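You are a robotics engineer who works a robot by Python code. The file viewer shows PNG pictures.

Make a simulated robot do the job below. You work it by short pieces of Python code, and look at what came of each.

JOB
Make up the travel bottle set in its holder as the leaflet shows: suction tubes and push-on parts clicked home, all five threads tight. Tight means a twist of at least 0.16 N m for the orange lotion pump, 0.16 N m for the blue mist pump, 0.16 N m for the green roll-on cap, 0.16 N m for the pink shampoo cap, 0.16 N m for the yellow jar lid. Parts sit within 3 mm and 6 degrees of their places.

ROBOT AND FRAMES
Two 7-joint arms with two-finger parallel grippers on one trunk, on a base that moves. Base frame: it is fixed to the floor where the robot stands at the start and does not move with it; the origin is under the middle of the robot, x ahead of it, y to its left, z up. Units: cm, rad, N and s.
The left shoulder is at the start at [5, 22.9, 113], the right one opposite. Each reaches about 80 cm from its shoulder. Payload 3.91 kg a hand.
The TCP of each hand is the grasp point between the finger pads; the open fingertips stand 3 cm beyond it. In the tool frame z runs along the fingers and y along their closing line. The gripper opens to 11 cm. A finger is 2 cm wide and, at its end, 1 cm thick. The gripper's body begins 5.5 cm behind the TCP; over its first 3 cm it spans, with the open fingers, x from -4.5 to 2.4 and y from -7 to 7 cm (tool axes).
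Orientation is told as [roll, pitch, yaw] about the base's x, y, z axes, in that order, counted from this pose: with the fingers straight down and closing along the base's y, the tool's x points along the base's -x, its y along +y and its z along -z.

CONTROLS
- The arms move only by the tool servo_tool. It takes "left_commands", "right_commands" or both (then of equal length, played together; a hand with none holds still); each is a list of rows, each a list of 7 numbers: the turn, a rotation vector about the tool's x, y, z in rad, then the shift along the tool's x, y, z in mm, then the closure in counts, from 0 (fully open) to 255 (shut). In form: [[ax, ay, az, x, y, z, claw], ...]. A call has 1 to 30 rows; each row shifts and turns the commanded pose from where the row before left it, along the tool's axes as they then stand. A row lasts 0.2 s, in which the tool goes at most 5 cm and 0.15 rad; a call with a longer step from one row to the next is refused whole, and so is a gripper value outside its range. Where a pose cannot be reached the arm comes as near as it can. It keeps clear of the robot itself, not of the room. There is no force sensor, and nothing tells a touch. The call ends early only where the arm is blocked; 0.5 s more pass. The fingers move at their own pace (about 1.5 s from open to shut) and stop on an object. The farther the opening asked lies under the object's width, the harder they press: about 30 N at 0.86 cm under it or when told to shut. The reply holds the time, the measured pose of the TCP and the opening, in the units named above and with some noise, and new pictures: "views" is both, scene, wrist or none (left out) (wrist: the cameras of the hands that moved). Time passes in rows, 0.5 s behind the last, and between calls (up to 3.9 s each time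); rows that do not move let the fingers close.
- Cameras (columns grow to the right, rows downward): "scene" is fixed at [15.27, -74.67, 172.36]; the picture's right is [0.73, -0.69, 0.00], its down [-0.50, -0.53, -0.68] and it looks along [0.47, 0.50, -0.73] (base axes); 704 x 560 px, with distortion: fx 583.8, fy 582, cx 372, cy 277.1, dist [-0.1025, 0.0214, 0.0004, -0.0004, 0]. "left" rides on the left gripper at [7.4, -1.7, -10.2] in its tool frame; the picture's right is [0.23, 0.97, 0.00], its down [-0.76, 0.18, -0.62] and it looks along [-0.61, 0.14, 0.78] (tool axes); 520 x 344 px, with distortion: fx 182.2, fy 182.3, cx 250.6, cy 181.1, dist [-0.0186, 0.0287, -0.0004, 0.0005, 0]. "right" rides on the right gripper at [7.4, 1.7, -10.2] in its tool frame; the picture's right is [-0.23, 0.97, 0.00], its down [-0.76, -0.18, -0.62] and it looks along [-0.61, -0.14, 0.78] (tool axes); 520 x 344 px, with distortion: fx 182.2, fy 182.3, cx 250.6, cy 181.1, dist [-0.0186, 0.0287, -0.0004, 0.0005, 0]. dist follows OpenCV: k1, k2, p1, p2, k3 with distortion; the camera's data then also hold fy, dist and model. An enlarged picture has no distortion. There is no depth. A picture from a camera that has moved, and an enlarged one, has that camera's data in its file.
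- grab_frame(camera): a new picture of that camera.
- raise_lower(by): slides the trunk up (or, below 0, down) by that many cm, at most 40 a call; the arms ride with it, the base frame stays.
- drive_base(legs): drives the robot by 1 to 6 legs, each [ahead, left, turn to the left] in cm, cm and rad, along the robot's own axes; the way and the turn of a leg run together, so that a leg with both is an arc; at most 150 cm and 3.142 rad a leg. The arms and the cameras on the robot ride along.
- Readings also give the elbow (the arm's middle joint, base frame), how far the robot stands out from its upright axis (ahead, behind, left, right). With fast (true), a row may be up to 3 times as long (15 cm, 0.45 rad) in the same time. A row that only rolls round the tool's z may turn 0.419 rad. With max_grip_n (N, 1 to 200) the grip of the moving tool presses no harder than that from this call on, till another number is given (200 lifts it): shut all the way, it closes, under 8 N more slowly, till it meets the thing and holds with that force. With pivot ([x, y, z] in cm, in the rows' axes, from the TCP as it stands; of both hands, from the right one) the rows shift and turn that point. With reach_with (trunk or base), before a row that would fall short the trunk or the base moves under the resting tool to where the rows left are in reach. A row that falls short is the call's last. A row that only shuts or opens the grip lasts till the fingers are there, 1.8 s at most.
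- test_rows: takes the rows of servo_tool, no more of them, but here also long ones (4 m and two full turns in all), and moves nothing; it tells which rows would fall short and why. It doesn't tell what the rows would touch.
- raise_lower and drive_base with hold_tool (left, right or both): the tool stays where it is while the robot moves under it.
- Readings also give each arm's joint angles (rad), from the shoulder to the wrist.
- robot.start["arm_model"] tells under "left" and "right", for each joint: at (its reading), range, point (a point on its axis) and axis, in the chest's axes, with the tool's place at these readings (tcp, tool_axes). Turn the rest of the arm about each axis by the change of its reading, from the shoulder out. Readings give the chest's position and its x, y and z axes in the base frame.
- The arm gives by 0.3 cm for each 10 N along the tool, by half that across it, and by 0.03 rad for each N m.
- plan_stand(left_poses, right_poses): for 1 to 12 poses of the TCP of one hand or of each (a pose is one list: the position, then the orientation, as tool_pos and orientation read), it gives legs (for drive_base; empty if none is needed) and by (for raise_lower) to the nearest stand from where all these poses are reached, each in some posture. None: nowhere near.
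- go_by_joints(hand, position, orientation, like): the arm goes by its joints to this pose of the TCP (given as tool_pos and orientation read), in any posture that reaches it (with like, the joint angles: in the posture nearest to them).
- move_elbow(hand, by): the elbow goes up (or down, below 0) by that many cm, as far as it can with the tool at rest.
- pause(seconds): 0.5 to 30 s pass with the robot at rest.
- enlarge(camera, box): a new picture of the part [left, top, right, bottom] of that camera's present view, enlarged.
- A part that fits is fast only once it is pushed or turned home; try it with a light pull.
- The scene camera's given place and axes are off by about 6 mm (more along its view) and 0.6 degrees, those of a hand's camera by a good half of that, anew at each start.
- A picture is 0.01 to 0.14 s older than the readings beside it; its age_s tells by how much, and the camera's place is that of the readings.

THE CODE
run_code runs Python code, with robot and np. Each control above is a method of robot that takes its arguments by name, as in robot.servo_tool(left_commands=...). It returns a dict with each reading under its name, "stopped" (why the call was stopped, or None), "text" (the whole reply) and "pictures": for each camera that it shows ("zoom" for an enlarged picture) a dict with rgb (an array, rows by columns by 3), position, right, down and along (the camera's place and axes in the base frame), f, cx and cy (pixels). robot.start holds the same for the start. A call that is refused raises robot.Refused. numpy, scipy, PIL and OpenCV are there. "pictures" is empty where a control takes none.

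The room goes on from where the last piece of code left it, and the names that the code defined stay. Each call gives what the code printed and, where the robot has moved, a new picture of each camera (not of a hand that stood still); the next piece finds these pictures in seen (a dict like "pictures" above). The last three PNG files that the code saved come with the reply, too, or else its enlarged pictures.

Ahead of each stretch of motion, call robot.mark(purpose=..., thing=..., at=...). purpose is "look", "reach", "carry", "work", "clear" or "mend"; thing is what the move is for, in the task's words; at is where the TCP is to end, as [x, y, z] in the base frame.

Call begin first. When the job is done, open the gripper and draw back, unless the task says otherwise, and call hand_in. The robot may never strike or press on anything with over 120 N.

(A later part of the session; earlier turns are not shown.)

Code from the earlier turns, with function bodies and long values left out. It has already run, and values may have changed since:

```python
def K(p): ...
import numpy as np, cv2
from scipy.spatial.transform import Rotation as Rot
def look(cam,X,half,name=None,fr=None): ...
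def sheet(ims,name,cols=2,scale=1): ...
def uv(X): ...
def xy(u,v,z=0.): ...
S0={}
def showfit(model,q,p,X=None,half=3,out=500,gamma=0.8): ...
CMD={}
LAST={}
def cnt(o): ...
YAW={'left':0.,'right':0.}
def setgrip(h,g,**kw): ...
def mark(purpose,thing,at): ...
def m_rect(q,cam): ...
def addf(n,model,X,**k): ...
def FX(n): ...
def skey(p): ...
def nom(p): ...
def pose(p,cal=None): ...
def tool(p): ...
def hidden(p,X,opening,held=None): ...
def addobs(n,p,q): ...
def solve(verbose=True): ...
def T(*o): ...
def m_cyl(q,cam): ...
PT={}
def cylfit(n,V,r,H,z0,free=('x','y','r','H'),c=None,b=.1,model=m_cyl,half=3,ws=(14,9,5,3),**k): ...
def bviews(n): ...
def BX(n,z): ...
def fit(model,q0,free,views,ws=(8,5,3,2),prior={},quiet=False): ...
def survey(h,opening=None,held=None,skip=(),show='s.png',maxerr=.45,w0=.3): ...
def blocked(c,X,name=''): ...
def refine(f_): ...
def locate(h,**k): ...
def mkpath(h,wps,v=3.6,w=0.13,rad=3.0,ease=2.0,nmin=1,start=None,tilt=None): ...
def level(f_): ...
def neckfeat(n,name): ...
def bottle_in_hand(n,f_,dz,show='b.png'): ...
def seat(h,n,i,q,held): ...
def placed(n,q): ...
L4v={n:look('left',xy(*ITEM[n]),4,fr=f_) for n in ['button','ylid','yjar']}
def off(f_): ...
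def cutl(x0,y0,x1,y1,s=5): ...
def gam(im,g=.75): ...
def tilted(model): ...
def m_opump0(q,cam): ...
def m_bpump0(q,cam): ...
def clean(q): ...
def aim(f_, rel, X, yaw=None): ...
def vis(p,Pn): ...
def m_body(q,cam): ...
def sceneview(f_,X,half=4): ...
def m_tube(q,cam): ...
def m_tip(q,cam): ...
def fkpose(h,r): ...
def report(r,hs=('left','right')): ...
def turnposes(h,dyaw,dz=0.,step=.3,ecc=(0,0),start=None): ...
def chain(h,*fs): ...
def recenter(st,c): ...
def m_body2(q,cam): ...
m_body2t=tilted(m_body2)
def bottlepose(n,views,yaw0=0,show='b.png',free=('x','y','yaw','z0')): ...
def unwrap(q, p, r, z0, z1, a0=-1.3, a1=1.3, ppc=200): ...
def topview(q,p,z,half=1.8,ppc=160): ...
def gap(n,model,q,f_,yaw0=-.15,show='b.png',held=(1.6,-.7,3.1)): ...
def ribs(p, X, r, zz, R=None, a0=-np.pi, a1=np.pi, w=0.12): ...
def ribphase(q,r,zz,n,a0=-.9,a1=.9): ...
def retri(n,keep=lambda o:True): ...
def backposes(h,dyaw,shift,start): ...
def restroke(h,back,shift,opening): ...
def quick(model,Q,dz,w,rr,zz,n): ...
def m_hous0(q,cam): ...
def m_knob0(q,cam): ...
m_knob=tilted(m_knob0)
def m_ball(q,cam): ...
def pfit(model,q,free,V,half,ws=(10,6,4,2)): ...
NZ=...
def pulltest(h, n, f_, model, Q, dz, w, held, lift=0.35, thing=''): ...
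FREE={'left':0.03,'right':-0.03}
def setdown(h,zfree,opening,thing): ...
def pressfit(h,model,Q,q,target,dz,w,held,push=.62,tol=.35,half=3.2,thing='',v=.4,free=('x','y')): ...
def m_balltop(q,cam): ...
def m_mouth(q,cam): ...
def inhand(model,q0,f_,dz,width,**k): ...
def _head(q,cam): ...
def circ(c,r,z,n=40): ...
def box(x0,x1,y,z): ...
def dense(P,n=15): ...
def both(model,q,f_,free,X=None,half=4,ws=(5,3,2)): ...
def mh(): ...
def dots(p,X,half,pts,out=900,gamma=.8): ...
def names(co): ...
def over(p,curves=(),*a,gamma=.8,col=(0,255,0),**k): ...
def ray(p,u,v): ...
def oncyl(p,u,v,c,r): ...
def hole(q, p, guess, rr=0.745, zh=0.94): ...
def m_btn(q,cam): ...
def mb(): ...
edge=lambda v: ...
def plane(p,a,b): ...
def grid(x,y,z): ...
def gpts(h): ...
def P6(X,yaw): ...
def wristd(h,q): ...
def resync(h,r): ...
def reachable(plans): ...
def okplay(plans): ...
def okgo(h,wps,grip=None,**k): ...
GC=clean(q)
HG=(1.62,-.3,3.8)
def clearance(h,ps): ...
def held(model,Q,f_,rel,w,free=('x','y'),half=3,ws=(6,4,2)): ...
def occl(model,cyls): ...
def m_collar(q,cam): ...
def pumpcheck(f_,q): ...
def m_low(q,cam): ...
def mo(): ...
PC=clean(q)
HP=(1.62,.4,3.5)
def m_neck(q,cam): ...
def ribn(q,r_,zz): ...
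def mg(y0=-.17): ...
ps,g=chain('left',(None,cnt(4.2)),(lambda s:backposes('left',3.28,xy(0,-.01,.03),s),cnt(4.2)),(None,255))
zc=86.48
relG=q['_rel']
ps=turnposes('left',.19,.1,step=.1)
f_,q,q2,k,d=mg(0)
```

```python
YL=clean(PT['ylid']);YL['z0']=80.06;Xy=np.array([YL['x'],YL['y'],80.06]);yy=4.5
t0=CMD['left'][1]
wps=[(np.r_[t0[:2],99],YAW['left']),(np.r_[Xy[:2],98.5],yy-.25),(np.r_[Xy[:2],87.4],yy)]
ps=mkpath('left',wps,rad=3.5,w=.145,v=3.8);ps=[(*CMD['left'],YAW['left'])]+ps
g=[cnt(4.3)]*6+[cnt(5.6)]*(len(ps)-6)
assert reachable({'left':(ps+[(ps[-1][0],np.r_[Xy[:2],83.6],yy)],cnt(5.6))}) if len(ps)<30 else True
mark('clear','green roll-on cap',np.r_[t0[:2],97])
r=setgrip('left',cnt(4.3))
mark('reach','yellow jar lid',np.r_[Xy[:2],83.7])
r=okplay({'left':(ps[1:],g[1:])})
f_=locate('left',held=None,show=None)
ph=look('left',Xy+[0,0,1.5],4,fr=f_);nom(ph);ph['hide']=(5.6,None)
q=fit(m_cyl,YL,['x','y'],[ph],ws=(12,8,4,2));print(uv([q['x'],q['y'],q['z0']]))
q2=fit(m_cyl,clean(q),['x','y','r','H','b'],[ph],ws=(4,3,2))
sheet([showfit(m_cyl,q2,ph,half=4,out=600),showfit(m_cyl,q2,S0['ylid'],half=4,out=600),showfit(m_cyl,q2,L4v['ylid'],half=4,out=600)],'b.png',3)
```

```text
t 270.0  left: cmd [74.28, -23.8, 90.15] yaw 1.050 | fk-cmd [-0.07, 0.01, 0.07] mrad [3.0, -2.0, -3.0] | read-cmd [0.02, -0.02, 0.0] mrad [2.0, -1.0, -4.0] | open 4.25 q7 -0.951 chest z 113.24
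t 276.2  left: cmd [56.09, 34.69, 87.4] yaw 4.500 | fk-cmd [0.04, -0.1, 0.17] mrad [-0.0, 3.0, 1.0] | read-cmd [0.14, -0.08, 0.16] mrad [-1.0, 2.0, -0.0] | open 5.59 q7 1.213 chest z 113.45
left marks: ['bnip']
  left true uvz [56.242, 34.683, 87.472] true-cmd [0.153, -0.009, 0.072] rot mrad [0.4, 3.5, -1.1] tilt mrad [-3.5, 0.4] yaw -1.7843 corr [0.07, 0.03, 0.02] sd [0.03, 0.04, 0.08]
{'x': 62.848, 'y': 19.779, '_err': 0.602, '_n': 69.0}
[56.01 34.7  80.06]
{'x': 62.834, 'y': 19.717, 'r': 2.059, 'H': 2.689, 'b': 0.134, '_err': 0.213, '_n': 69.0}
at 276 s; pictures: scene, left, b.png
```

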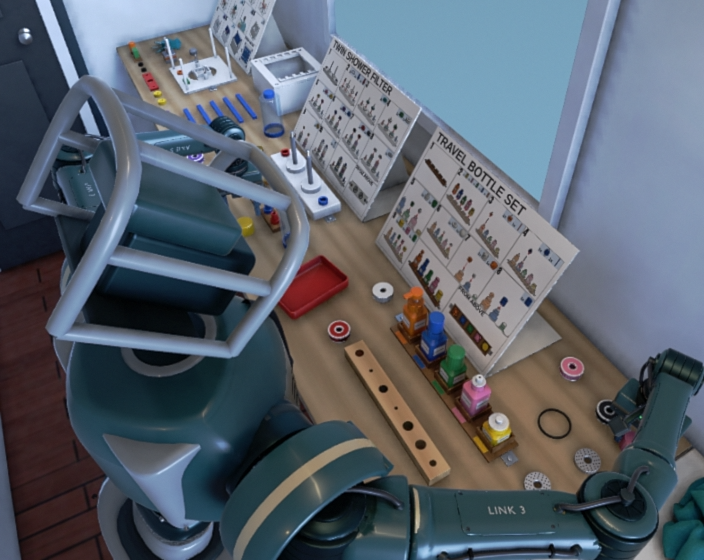

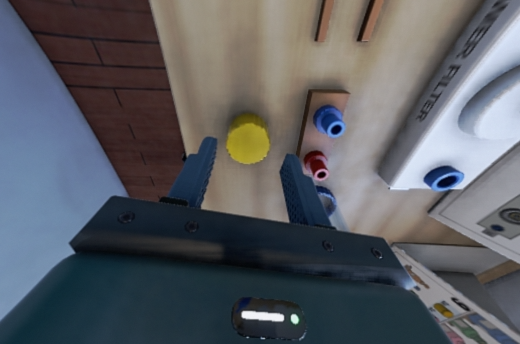

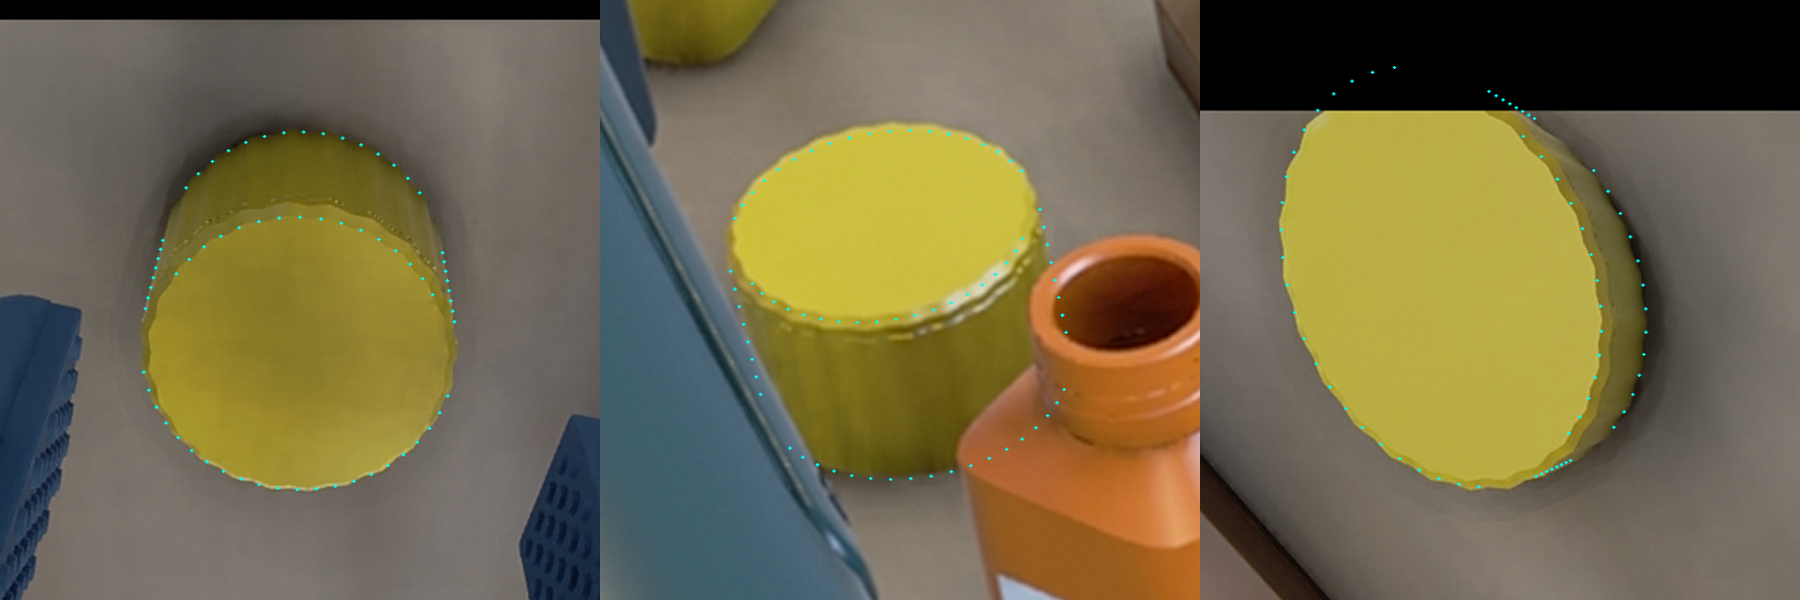

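```python
YL=clean(q2);YL.update(r=2.05,H=2.72,b=.125);Xy=np.array([YL['x'],YL['y'],80.06])
tg=aim(f_,np.array([0,0,3.55]),Xy)
mark('reach','yellow jar lid',tg)
ps=mkpath('left',[(tg+[0,0,2.7],None),(tg,None)],v=1.5,rad=.5,ease=1)
r=okplay({'left':(ps+[ps[-1]]*2,[cnt(5.3)]*(len(ps)+1)+[255])})
HY=(2.12,.7,3.65)
fL=locate('left',held=HY,show=None);qy=held(m_cyl,YL,fL,np.array([0,0,3.55]),4.1,half=3.4)
LAST['hand']='right'
t0=CMD['right'][1];cpk=xy(74.49,-30.48,89.26);ys=.95
tg=cpk+[0,0,6.6]
wps=[(np.r_[t0[:2],89],.15),(xy(83,-41,97.5),.4),(tg+[0,0,1.6],ys-.1),(tg,ys)]
ps=mkpath('right',wps,rad=[3,3,5,1.5,3],w=.145,v=3.2);print(clearance('right',ps));print([np.r_[uv(p[1]),p[2]].round(1).tolist() for p in ps])
print(reachable({'right':(ps,None)}))
```

```text
t 278.1  left: cmd [55.87, 34.65, 83.54] yaw 4.500 | fk-cmd [0.05, -0.13, 0.15] mrad [-1.0, 4.0, -0.0] | read-cmd [0.08, -0.12, 0.16] mrad [-1.0, 2.0, -0.0] | open 4.03 q7 1.21 chest z 113.45
left marks: []
  left true uvz [55.978, 34.581, 83.695] true-cmd [0.11, -0.064, 0.157] rot mrad [-0.7, 4.5, -0.9] tilt mrad [-4.5, -0.7] yaw -1.7841 corr [0.0, 0.0, 0.0] sd [0.09, 0.09, 0.09]
  held: uvz [55.988, 34.566, 80.145] rel [-0.008, 0.028, 3.55] err 0.36
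[17.2, 17.0, 16.0, 14.2, 12.5, 11.3, 10.9, 11.4, 11.2, 11.2, 11.3, 11.4, 11.4, 11.0]
[[93.4, -50.2, 84.3, 0.2], [93.4, -50.2, 86.6, 0.2], [92.6, -49.5, 89.3, 0.2], [90.8, -47.9, 91.1, 0.2], [88.9, -46.2, 92.7, 0.3], [87.0, -44.5, 94.3, 0.3], [85.0, -42.8, 95.9, 0.4], [83.0, -40.9, 97.1, 0.4], [81.1, -38.6, 97.5, 0.5], [79.2, -36.3, 97.5, 0.6], [77.3, -33.9, 97.5, 0.7], [75.4, -31.6, 97.3, 0.8], [74.5, -30.5, 96.4, 0.9], [74.5, -30.5, 95.9, 1.0]]
True
at 278 s; pictures: scene, left, 1497_zoom.png, 1498_zoom.png, 1499_zoom.png
```

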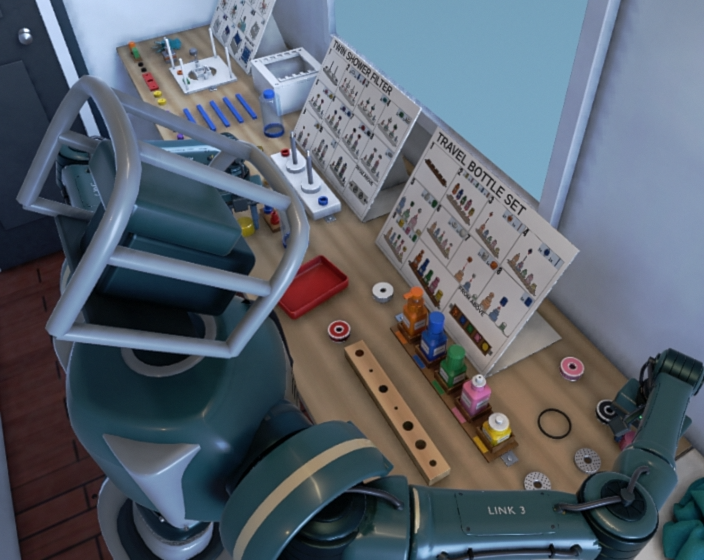

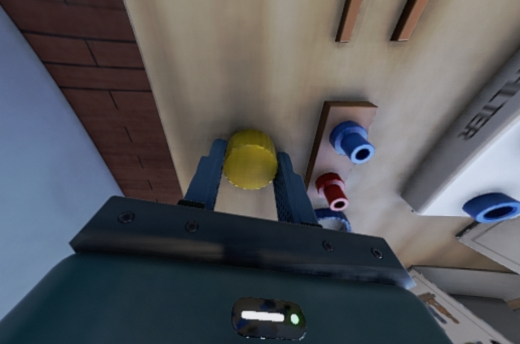

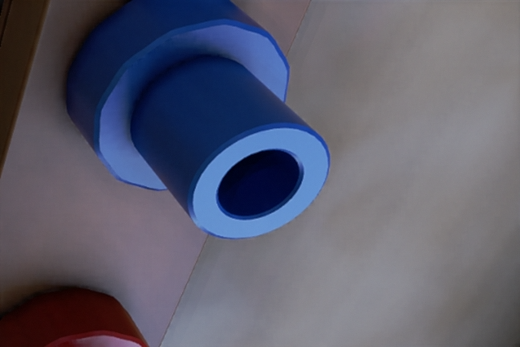

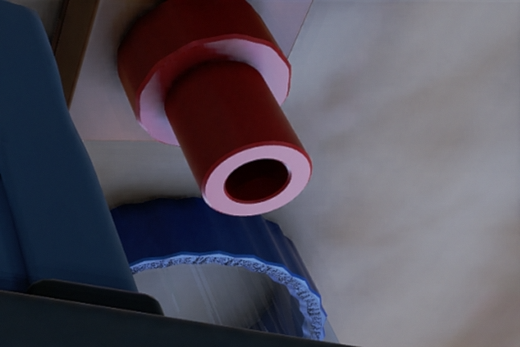

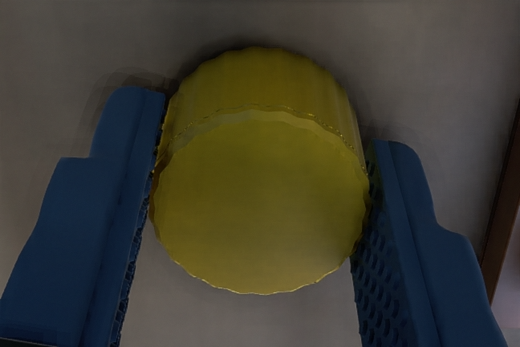

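```python
mark('carry','pink shampoo cap',cpk+[0,0,2.8])
r=okplay({'right':(ps,None)})
f_=locate('right',held=HP,show=None)
q=held(m_cyl,PC,f_,np.array([-.03,0,3.37]),3.1,free=('x','y'));q2=both(m_cyl,q,f_,('x','y','z0'),X=cpk+[0,0,3],half=6)
ph=look('right',cpk,4.5,fr=f_);ph['hide']=(3.1,HP);nom(ph)
nz=fit(m_knob,dict(NZ,x=cpk[0],y=cpk[1],z0=cpk[2]),['x','y','z0'],[ph,q2['_s']],ws=(8,5,3,2));print(uv([nz['x'],nz['y'],nz['z0']]))
k=bottlepose('pbottle',[ph,q2['_s']],0,show=None)
sheet([showfit(m_knob,nz,ph,half=3.5,out=600),showfit(m_knob,nz,q2['_s'],half=3.5,out=600),showfit(m_cyl,q2,q2['_s'],half=3.5,out=600)],'b.png',3)
```

```text
t 281.3  right: cmd [74.49, -30.48, 95.86] yaw 0.950 | fk-cmd [-0.11, 0.01, 0.08] mrad [-2.0, 1.0, 1.0] | read-cmd [-0.09, 0.01, -0.12] mrad [0.0, 0.0, 2.0] | open 3.01 q7 -2.684 chest z 113.7
right marks: ['redsp', 'ksp', 'sieve2', 'lab0', 'lab1', 'lab2', 'lab3', 'lab4']
  right true uvz [74.472, -30.534, 95.845] true-cmd [-0.018, -0.054, -0.015] rot mrad [-0.4, -1.4, 2.6] tilt mrad [1.4, -0.4] yaw 0.9526 corr [0.06, -0.01, -0.02] sd [0.01, 0.01, 0.01]
  held: uvz [74.533, -30.483, 92.475] rel [-0.074, -0.015, 3.37] err 0.63
  both: uvz [74.486, -30.512, 92.549] rel [-0.024, 0.006, 3.296] yaw 0.0 tilt 0 0 err 0.46
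{'x': 64.602, 'y': -47.941, 'z0': 89.351, '_err': 0.408, '_n': 143.0}
[ 74.45 -30.48  89.35]
  pbottle uvz [74.47, -30.47, 80.73] yaw deg -0.0 tilt 0 0 err 0.19
at 281 s; pictures: scene, right, b.png
```

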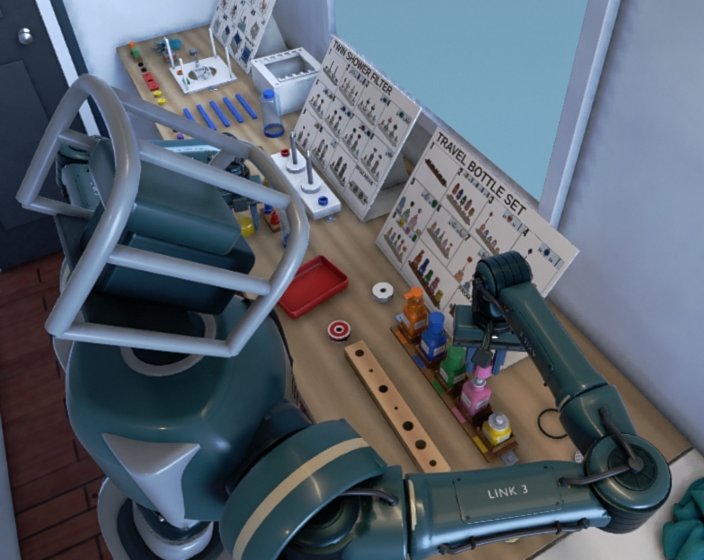

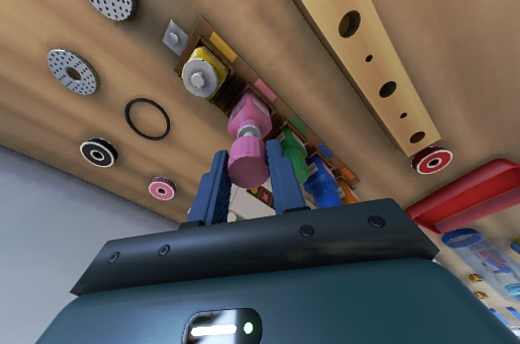

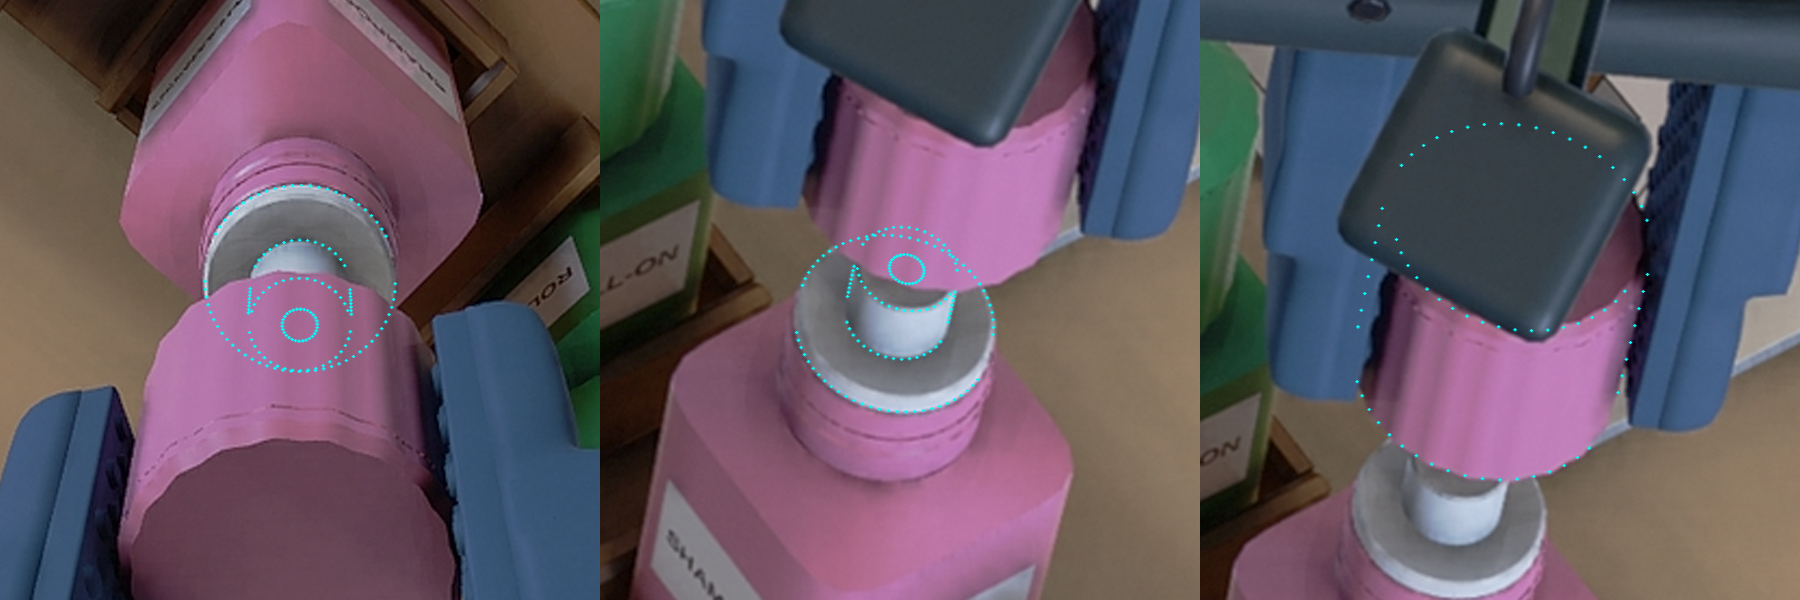

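```python
CAP=dict(h='right',Q=PC,rel=np.array([-.045,0,3.33]),w=3.1,held=HP,bottle='pbottle',c=xy(74.46,-30.475,89.3),rr=1.43,zz=2.9,n=19)
def mc(y0=-.17,show=True):
    C=CAP;h=C['h'];f_=locate(h,held=C['held'],show=None);hf=C['w']/2+1.6
    q=held(m_cyl,C['Q'],f_,C['rel'],C['w'],half=hf);q2=both(m_cyl,q,f_,('x','y','z0'),X=C['c']+[0,0,1],half=6)
    ph=look(h,C['c']+[0,0,-2],4.5,fr=f_);ph['hide']=(C['w'],C['held']);nom(ph)
    k=bottlepose(C['bottle'],[ph,q2['_s']],y0,show=None,free=('x','y','yaw','z0'))
    d=np.array([q['x']-k['x'],q['y']-k['y'],q['z0']-C['c'][2]]);print('cap - bottle (z: over neck top)',uv(d).round(3),'give',round(off(f_)[2]-FREE[h],2));ribphase(q,C['rr'],C['zz'],C['n'])
    sheet([showfit(m_body2t,k,ph,X=C['c']-[0,0,2],half=4,out=600),showfit(m_cyl,q,q['_p'],half=hf,out=600),showfit(m_cyl,q2,q2['_s'],X=C['c']+[0,0,.5],half=4,out=600)],'b.png',3)
    return f_,q,q2,k,d
ys=1.2
tg=aim(f_,CAP['rel'],CAP['c']+[0,0,.55],yaw=ys)
mark('carry','pink shampoo cap',tg)
r=okgo('right',[(tg+[0,0,1.6],ys-.05),(tg,ys)],v=.8,rad=.4,ease=1,w=.12)
f_,q,q2,k,d=mc(0);FREE['right']=off(f_)[2];ribn(q,1.43,2.9)
```

```text
t 282.7  right: cmd [74.46, -30.46, 93.2] yaw 1.200 | fk-cmd [-0.03, 0.04, 0.2] mrad [-2.0, 0.0, 4.0] | read-cmd [-0.01, 0.03, 0.13] mrad [-1.0, 0.0, 4.0] | open 3.01 q7 -2.937 chest z 113.7
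right marks: ['ksp', 'lab2', 'lab3', 'lab4']
  right true uvz [74.521, -30.508, 93.253] true-cmd [0.064, -0.045, 0.057] rot mrad [-2.3, -0.3, 3.8] tilt mrad [0.3, -2.3] yaw 1.2038 corr [0.03, -0.01, 0.02] sd [0.01, 0.01, 0.01]
  held: uvz [74.552, -30.467, 89.922] rel [-0.056, -0.01, 3.33] err 0.5
  both: uvz [74.534, -30.486, 89.958] rel [-0.032, -0.001, 3.294] yaw 0.0 tilt 0 0 err 0.49
  pbottle uvz [74.48, -30.47, 80.7] yaw deg 0.0 tilt 0 0 err 0.1
cap - bottle (z: over neck top) [0.07 0.   0.62] give 0.09
  rib phase -0.149 rad (spacing 0.331), size 0.012
14 0.0021 0.019 | 15 0.0018 0.044 | 16 0.0013 0.146 | 17 0.0046 -0.183 | 18 0.0084 -0.163 | 19 0.0116 -0.149 | 20 0.0127 -0.138 | 21 0.0111 -0.127 | 22 0.0076 -0.117 | 23 0.0036 -0.104 | 24 0.0009 -0.054 | 25 0.0015 0.005 |
at 283 s; pictures: scene, right, b.png
```

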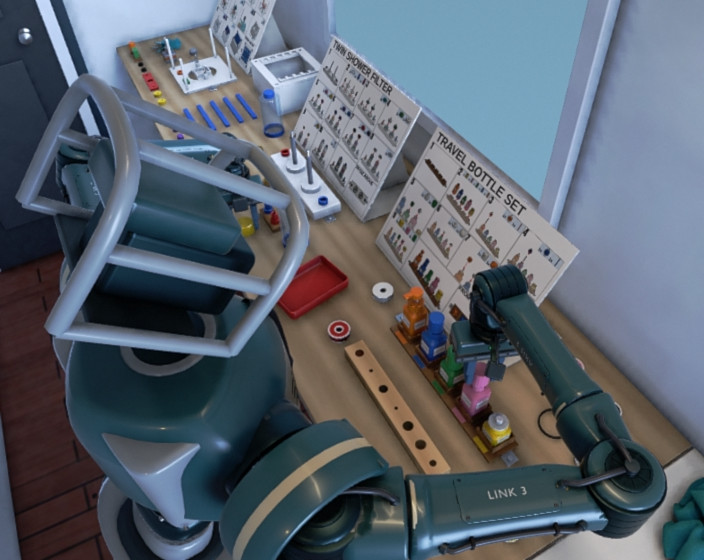

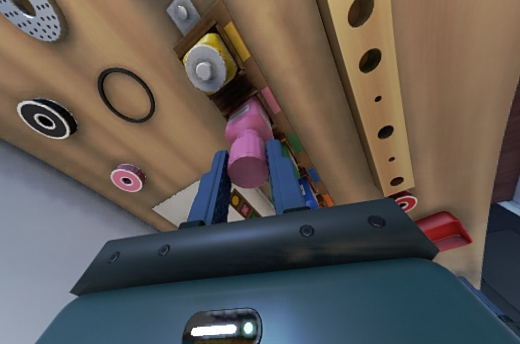

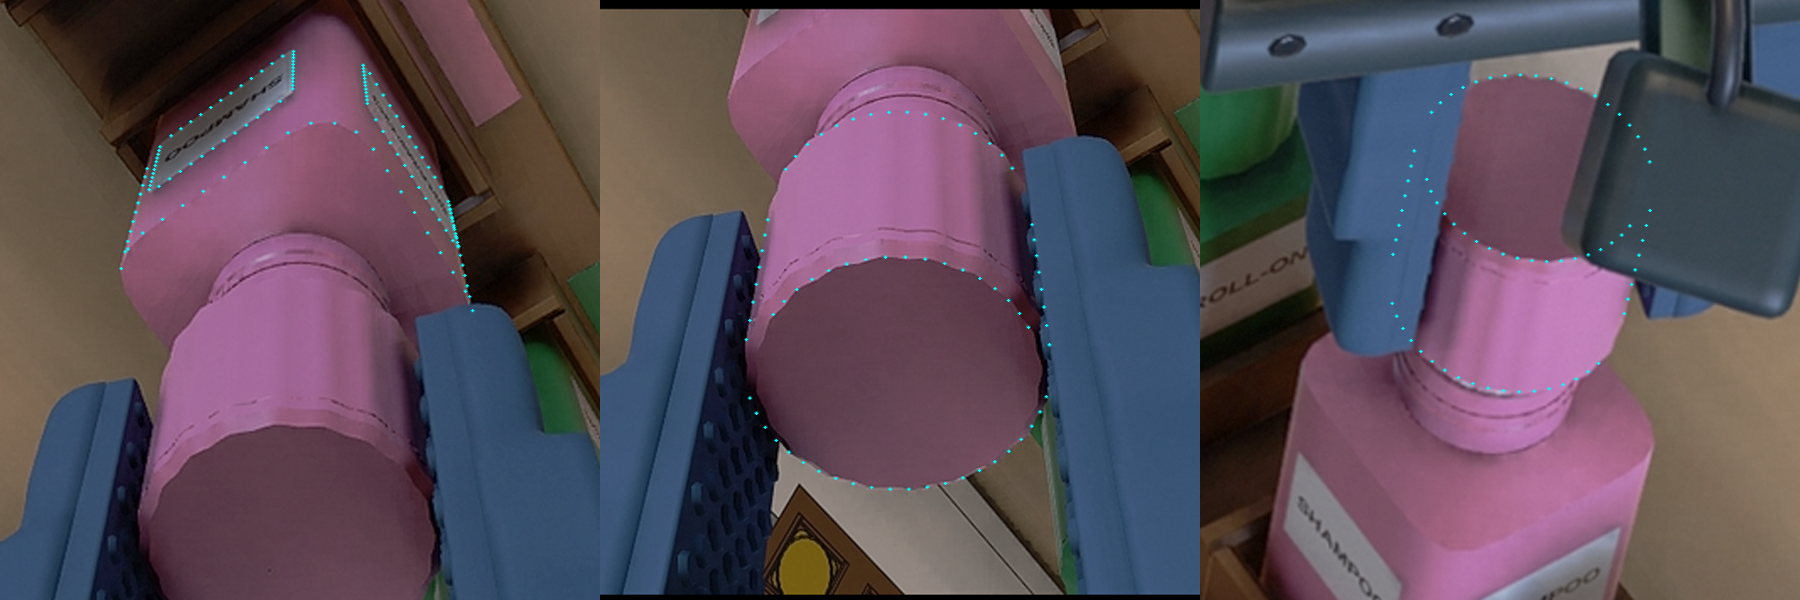

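```python
CAP['n']=20;CAP['rel']=np.array([-.042,-.005,3.31])
tg=CMD['right'][1]+xy(-.065,.005,-1.58)
mark('carry','pink shampoo cap',tg)
r=okgo('right',[(tg+[0,0,1.35],None),(tg,None)],v=.45,rad=.1,ease=1)
f_,q,q2,k,d=mc(0)
```

```text
t 283.9  right: cmd [74.39, -30.46, 91.62] yaw 1.200 | fk-cmd [-0.04, 0.12, 0.39] mrad [-3.0, -0.0, 2.0] | read-cmd [-0.03, 0.08, 0.44] mrad [-4.0, -1.0, 1.0] | open 3.01 q7 -2.934 chest z 113.64
right marks: ['ksp', 'lab3', 'lab4']
  right true uvz [74.419, -30.464, 91.957] true-cmd [0.027, -0.006, 0.342] rot mrad [-1.9, -1.6, 2.4] tilt mrad [1.6, -1.9] yaw 1.2024 corr [0.05, -0.06, 0.08] sd [0.01, 0.02, 0.02]
  held: uvz [74.438, -30.434, 88.647] rel [-0.038, -0.0, 3.31] err 0.54
  both: uvz [74.432, -30.443, 88.664] rel [-0.028, 0.003, 3.292] yaw 0.0 tilt 0 0 err 0.49
  pbottle uvz [74.44, -30.43, 80.7] yaw deg 0.0 tilt 0 0 err 0.12
cap - bottle (z: over neck top) [-0.   -0.   -0.65] give 0.28
  rib phase -0.135 rad (spacing 0.314), size 0.013
at 284 s; pictures: scene, right, b.png
```

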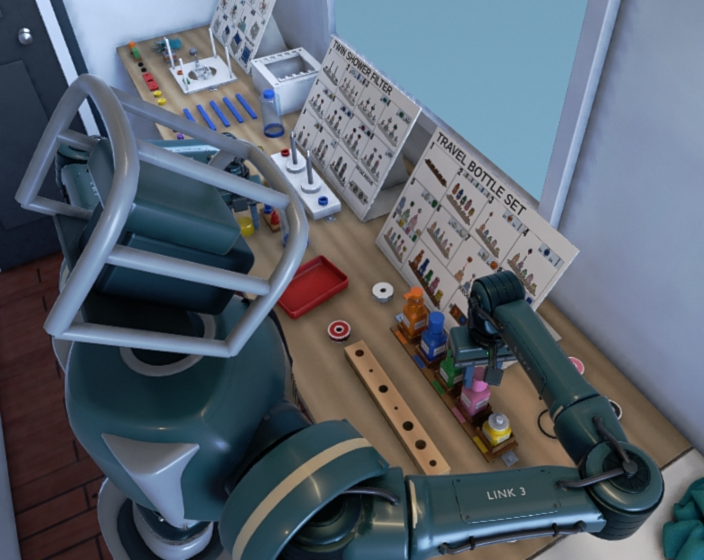

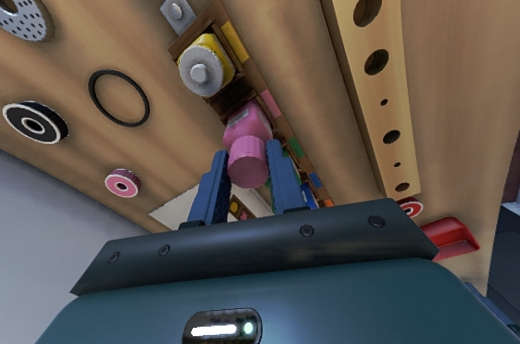

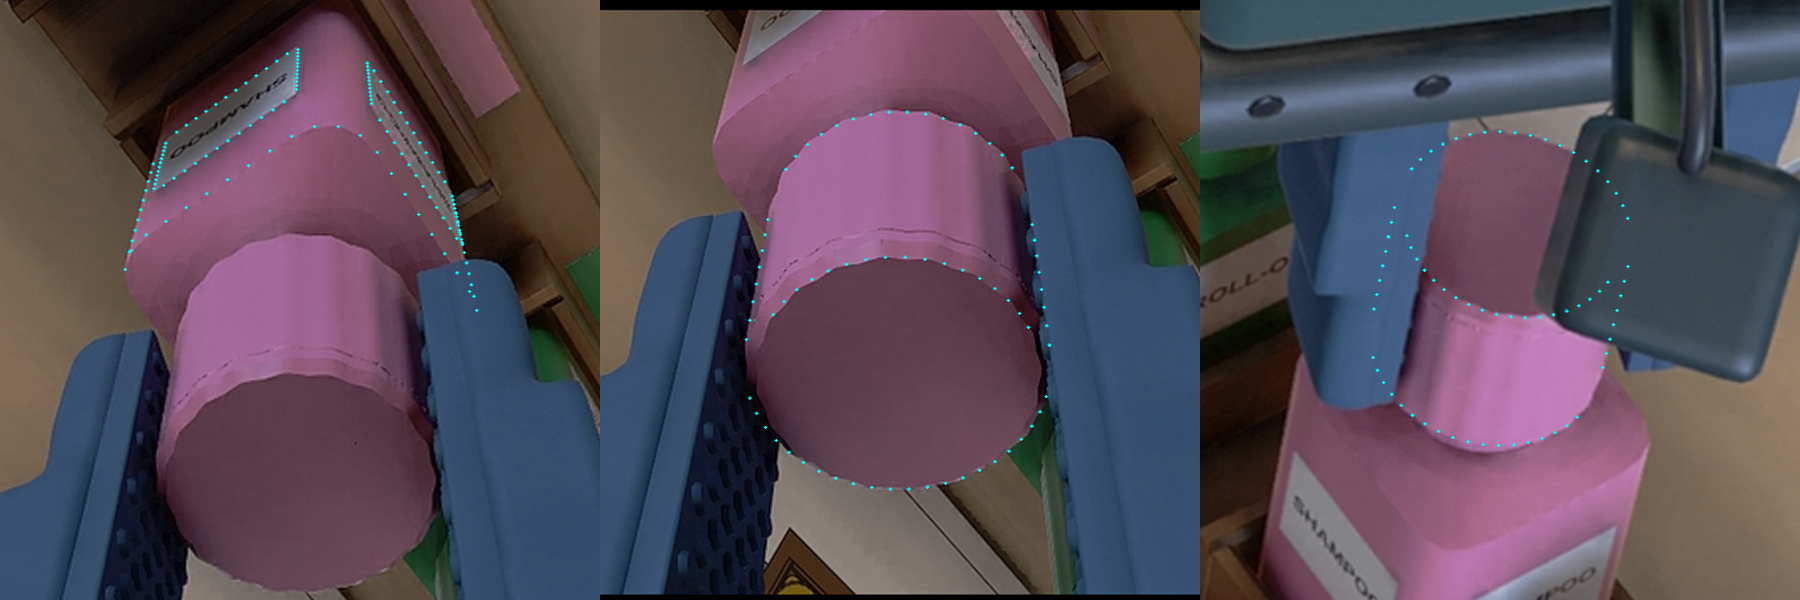

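```python
mark('work','pink shampoo cap: screw on',CMD['right'][1]-[0,0,.27])
ps=turnposes('right',-5.84,-.265,step=.3,ecc=(-.035,0))
r=okplay({'right':(ps,255)})
f_,q,q2,k,d=mc()
```

```text
t 288.4  right: cmd [74.41, -30.46, 91.35] yaw -4.640 | fk-cmd [-0.04, 0.11, 0.39] mrad [1.0, 2.0, -0.0] | read-cmd [-0.08, 0.17, 0.31] mrad [0.0, -1.0, 3.0] | open 3.01 q7 2.897 chest z 113.62
right marks: ['lab3', 'lab4', 'oring2']
  right true uvz [74.481, -30.443, 91.654] true-cmd [0.074, 0.018, 0.304] rot mrad [0.3, 0.1, 3.8] tilt mrad [-0.1, 0.3] yaw 1.6470 corr [0.15, -0.06, 0.12] sd [0.02, 0.02, 0.02]
  held: uvz [74.479, -30.404, 88.344] rel [-0.038, -0.002, 3.31] err 0.35
  both: uvz [74.477, -30.415, 88.363] rel [-0.027, 0.002, 3.291] yaw 0.0 tilt 0 0 err 0.4
  pbottle uvz [74.48, -30.39, 80.66] yaw deg -3.4 tilt 0 0 err 0.16
cap - bottle (z: over neck top) [ 0.   -0.01 -0.96] give 0.25
  rib phase -0.133 rad (spacing 0.314), size 0.013
at 288 s; pictures: scene, right, b.png
```

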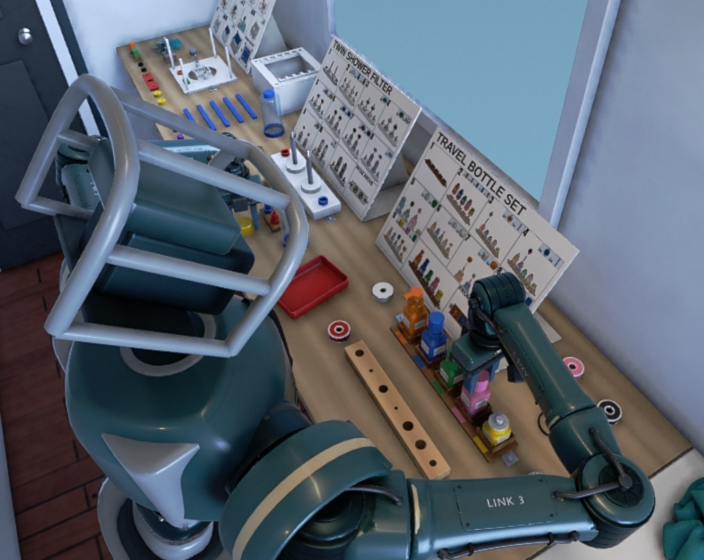

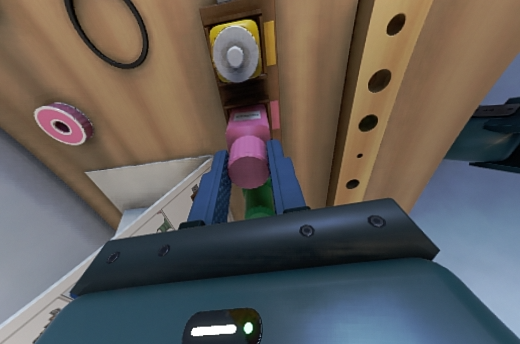

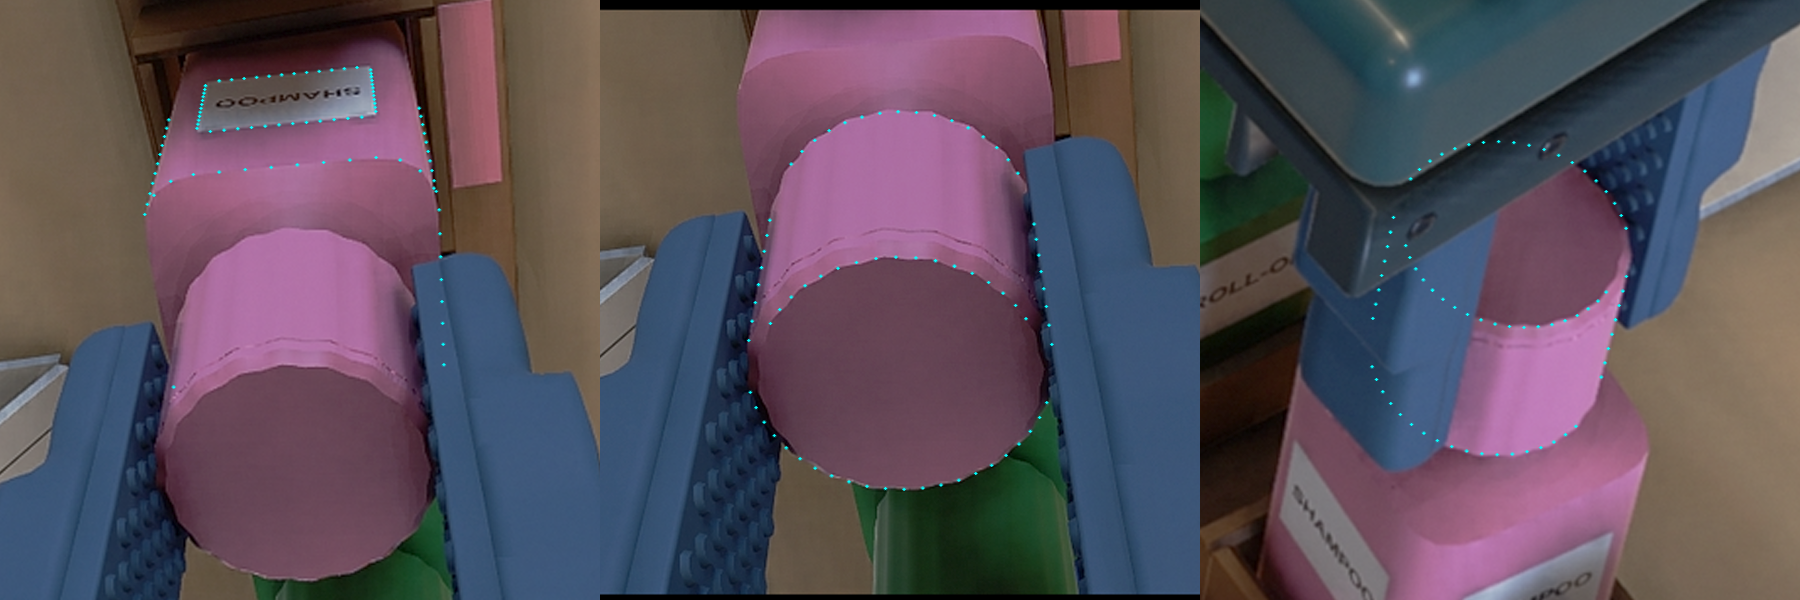

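```python
mark('work','pink shampoo cap: screw tight',CMD['right'][1]-[0,0,.1])
ps,g=chain('right',(None,cnt(4.2)),(lambda s:backposes('right',5.84,xy(0,0.01,.25),s),cnt(4.2)),(None,255))
r=okplay({'right':(ps,g)})
def regrip(zc):
    C=CAP;f_=locate(C['h'],held=C['held'],show=None)
    q=held(m_cyl,C['Q'],f_,np.array([0,0,tool(f_)[1][2]-zc]),C['w'],half=C['w']/2+1.6);C['rel']=q['_rel'];ribphase(q,C['rr'],C['zz'],C['n']);return f_,q
f_,q=regrip(88.355)
ps=turnposes('right',-5.84,-.32,step=.3,ecc=CAP['rel'][:2])
r=okplay({'right':(ps,255)})
f_,q,q2,k,d=mc()
```

```text
t 292.7  right: cmd [74.41, -30.45, 91.6] yaw 1.200 | fk-cmd [-0.04, -0.01, 0.27] mrad [5.0, 0.0, 6.0] | read-cmd [0.05, -0.01, 0.18] mrad [8.0, 0.0, 6.0] | open 3.01 q7 -2.941 chest z 113.65
right marks: ['lab2', 'lab3', 'lab4']
  right true uvz [74.477, -30.546, 91.719] true-cmd [0.071, -0.096, 0.118] rot mrad [4.8, 0.3, 5.5] tilt mrad [-0.3, 4.8] yaw 1.2055 corr [0.02, -0.05, 0.0] sd [0.02, 0.02, 0.01]
  held: uvz [74.421, -30.501, 88.355] rel [-0.007, 0.062, 3.364] err 0.38
  rib phase -0.022 rad (spacing 0.314), size 0.010
t 297.4  right: cmd [74.41, -30.42, 91.28] yaw -4.640 | fk-cmd [-0.17, -0.06, 0.19] mrad [1.0, 1.0, -3.0] | read-cmd [-0.02, 0.01, 0.16] mrad [1.0, 3.0, -3.0] | open 3.0 q7 2.901 chest z 113.49
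right marks: ['lab3', 'lab4', 'oring2']
  right true uvz [74.49, -30.505, 91.401] true-cmd [0.077, -0.081, 0.12] rot mrad [1.3, 1.6, -0.1] tilt mrad [-1.6, 1.3] yaw 1.6431 corr [0.04, 0.11, 0.1] sd [0.02, 0.02, 0.02]
  held: uvz [74.42, -30.491, 88.037] rel [-0.014, 0.064, 3.364] err 0.34
  both: uvz [74.458, -30.388, 87.843] rel [-0.114, 0.019, 3.558] yaw 0.0 tilt 0 0 err 0.21
  pbottle uvz [74.45, -30.38, 80.65] yaw deg -9.8 tilt 0 0 err 0.19
cap - bottle (z: over neck top) [-0.04 -0.11 -1.26] give 0.06
  rib phase 0.009 rad (spacing 0.314), size 0.015
at 297 s; pictures: scene, b.png
```

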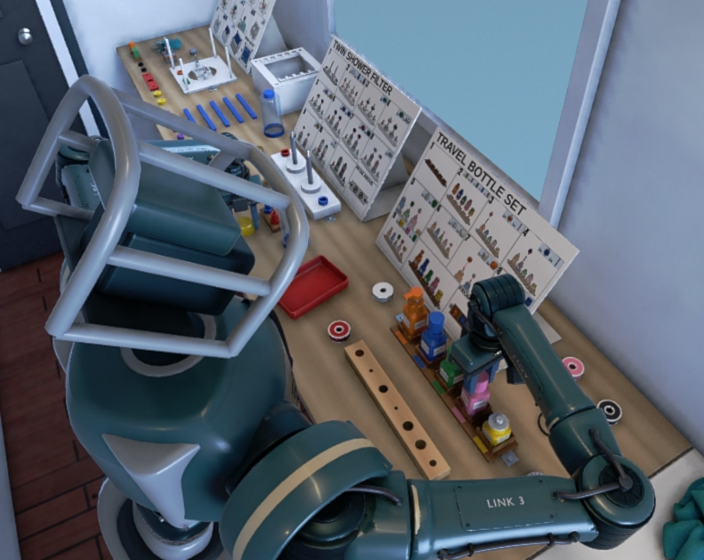

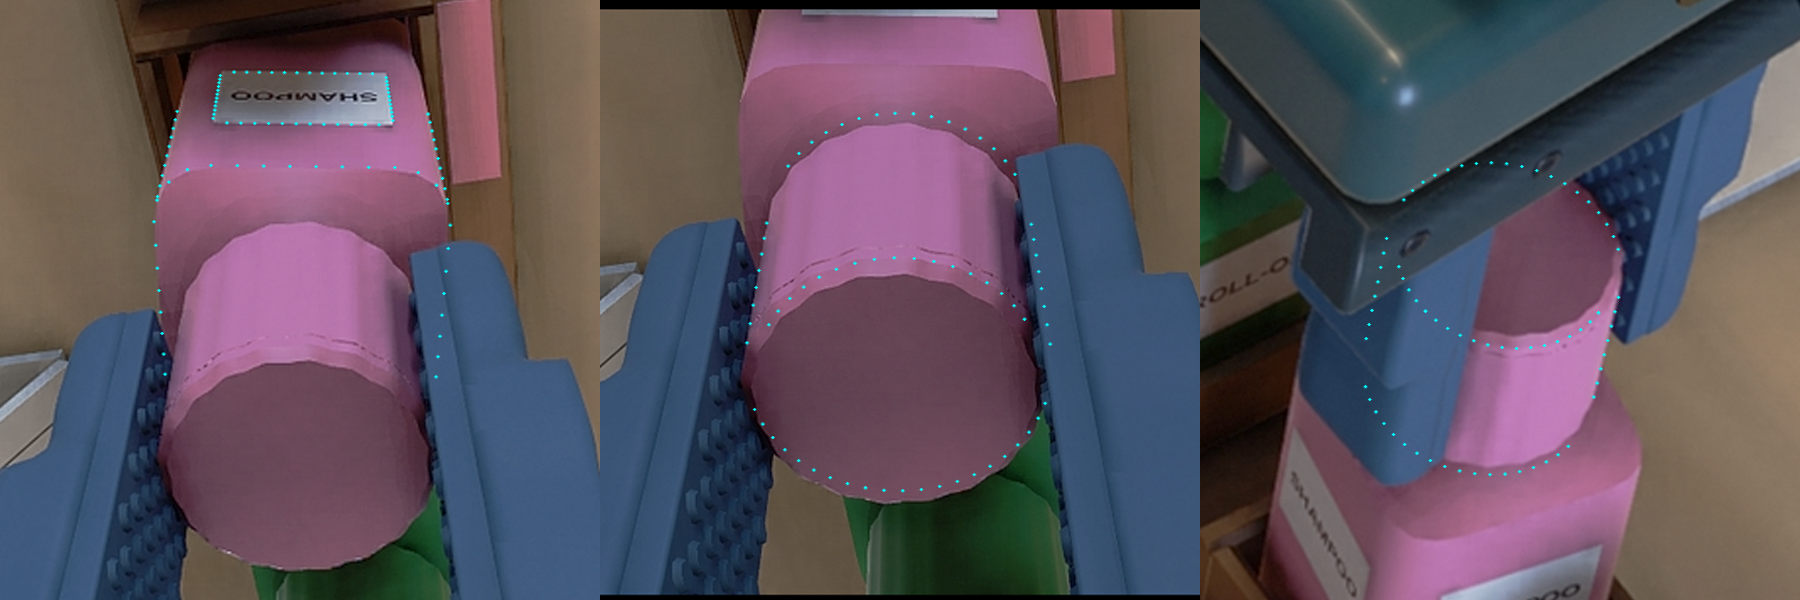

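```python
held.__defaults__=(('x','y'),3,(14,8,4,2))
ps,g=chain('right',(None,cnt(4.2)),(lambda s:backposes('right',2.87,xy(-.02,.05,.03),s),cnt(4.2)),(None,255))
r=okplay({'right':(ps,g)})
f_,q=regrip(88.07)
ps=turnposes('right',-1.6,-.07,step=.2,ecc=CAP['rel'][:2])
r=okplay({'right':(ps,255)})
f_,q,q2,k,d=mc()
```

```text
t 300.3  right: cmd [74.39, -30.37, 91.31] yaw -1.770 | fk-cmd [0.0, 0.0, 0.01] mrad [0.0, 1.0, 3.0] | read-cmd [0.03, 0.01, 0.05] mrad [-0.0, -1.0, 2.0] | open 3.01 q7 0.033 chest z 113.56
right marks: ['ksp']
  right true uvz [74.447, -30.329, 91.295] true-cmd [0.053, 0.045, -0.016] rot mrad [-0.0, -0.8, 5.8] tilt mrad [0.8, -0.0] yaw -1.7642 corr [0.07, 0.03, 0.03] sd [0.05, 0.07, 0.06]
  held: uvz [74.426, -30.431, 88.07] rel [-0.104, -0.004, 3.225] err 0.5
  rib phase -0.044 rad (spacing 0.314), size 0.012
t 302.4  right: cmd [74.47, -30.5, 91.24] yaw -3.370 | fk-cmd [0.06, -0.02, 0.02] mrad [1.0, 0.0, 7.0] | read-cmd [-0.1, 0.24, 0.06] mrad [3.0, -4.0, 7.0] | open 3.01 q7 1.621 chest z 113.46
right marks: ['ysp', 'sieve1']
  right true uvz [74.595, -30.47, 91.339] true-cmd [0.125, 0.033, 0.099] rot mrad [3.0, -1.8, 9.9] tilt mrad [1.8, 3.0] yaw 2.9231 corr [0.19, 0.08, 0.02] sd [0.03, 0.03, 0.04]
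  held: uvz [74.424, -30.428, 88.114] rel [-0.18, 0.006, 3.225] err 0.44
  both: uvz [74.41, -30.424, 88.095] rel [-0.194, 0.006, 3.244] yaw 0.0 tilt 0 0 err 0.48
  pbottle uvz [74.41, -30.42, 80.72] yaw deg -9.7 tilt 0 0 err 0.26
cap - bottle (z: over neck top) [ 0.01 -0.01 -1.19] give 0.04
  rib phase -0.152 rad (spacing 0.314), size 0.013
at 302 s; pictures: scene, right, b.png
```

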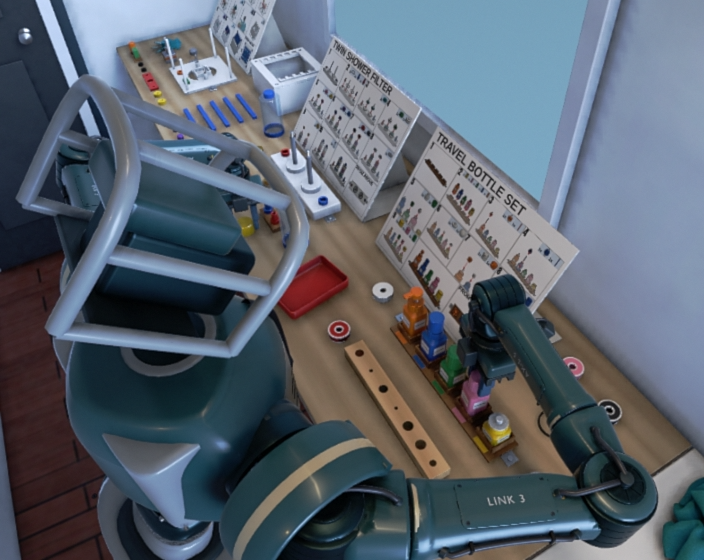

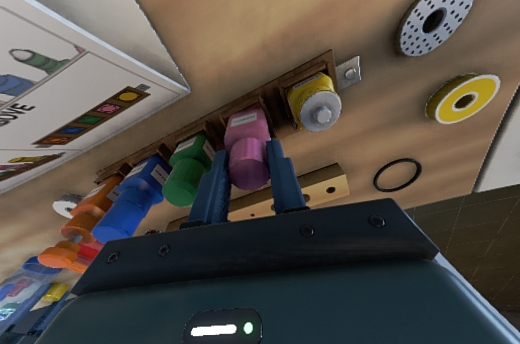

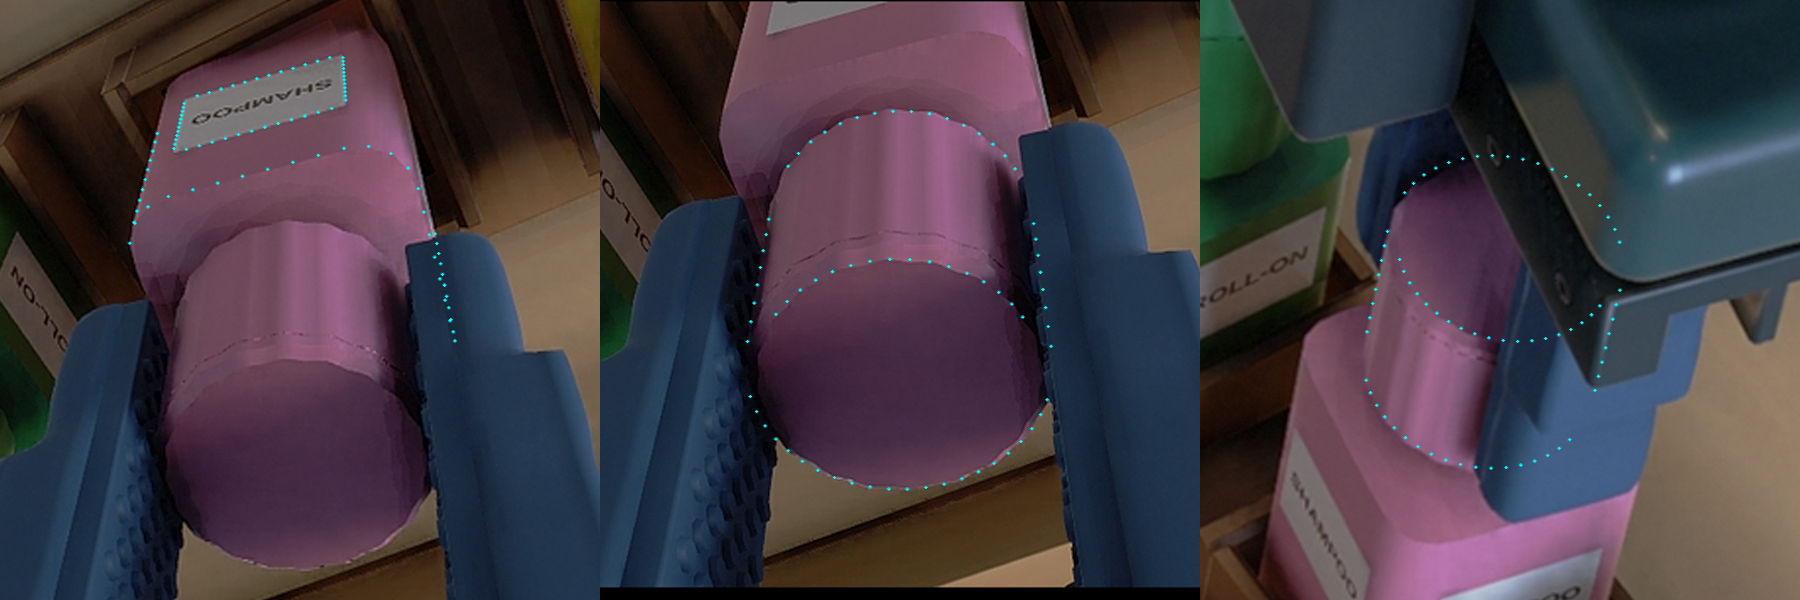

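```python
CAP['rel']=q2['_rel']
ps=turnposes('right',-.12,0,step=.04,ecc=CAP['rel'][:2])
r=okplay({'right':(ps,255)})
f_,q,q2,k,d=mc()
def lag(h,n=8):
    out=[]
    for i in range(n):
        p=robot.grab_frame(camera=h)['pictures'][h];p=dict(p,cam=h);R_,t_=tool(p);out.append(1000*Rot.from_matrix(R_@CMD[h][0].T).as_rotvec()[2])
    print('lag by camera poses, mrad',np.round(out,1),np.mean(out).round(1))
lag('right')
```

```text
t 303.3  right: cmd [74.46, -30.53, 91.24] yaw -3.490 | fk-cmd [0.13, 0.05, 0.07] mrad [3.0, -3.0, 20.0] | read-cmd [-0.09, 0.25, 0.05] mrad [1.0, -3.0, 19.0] | open 2.97 q7 1.728 chest z 113.46
right marks: []
  right true uvz [74.406, -30.424, 91.303] true-cmd [-0.058, 0.101, 0.062] rot mrad [2.0, -0.9, 23.6] tilt mrad [0.8, 2.0] yaw 2.8168 corr [-0.0, 0.0, 0.0] sd [0.09, 0.09, 0.09]
  held: uvz [74.225, -30.375, 88.059] rel [-0.187, 0.018, 3.244] err 0.53
  both: uvz [74.23, -30.376, 88.066] rel [-0.183, 0.017, 3.236] yaw 0.0 tilt 0 0 err 0.59
  pbottle uvz [74.5, -30.35, 80.51] yaw deg -10.2 tilt 0 0 err 0.17
cap - bottle (z: over neck top) [-0.28 -0.03 -1.24] give 0.0
  rib phase -0.046 rad (spacing 0.314), size 0.013
lag by camera poses, mrad [23.6 23.6 23.6 23.6 23.6 23.6 23.6 23.6] 23.6
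at 303 s; pictures: scene, right, b.png
```

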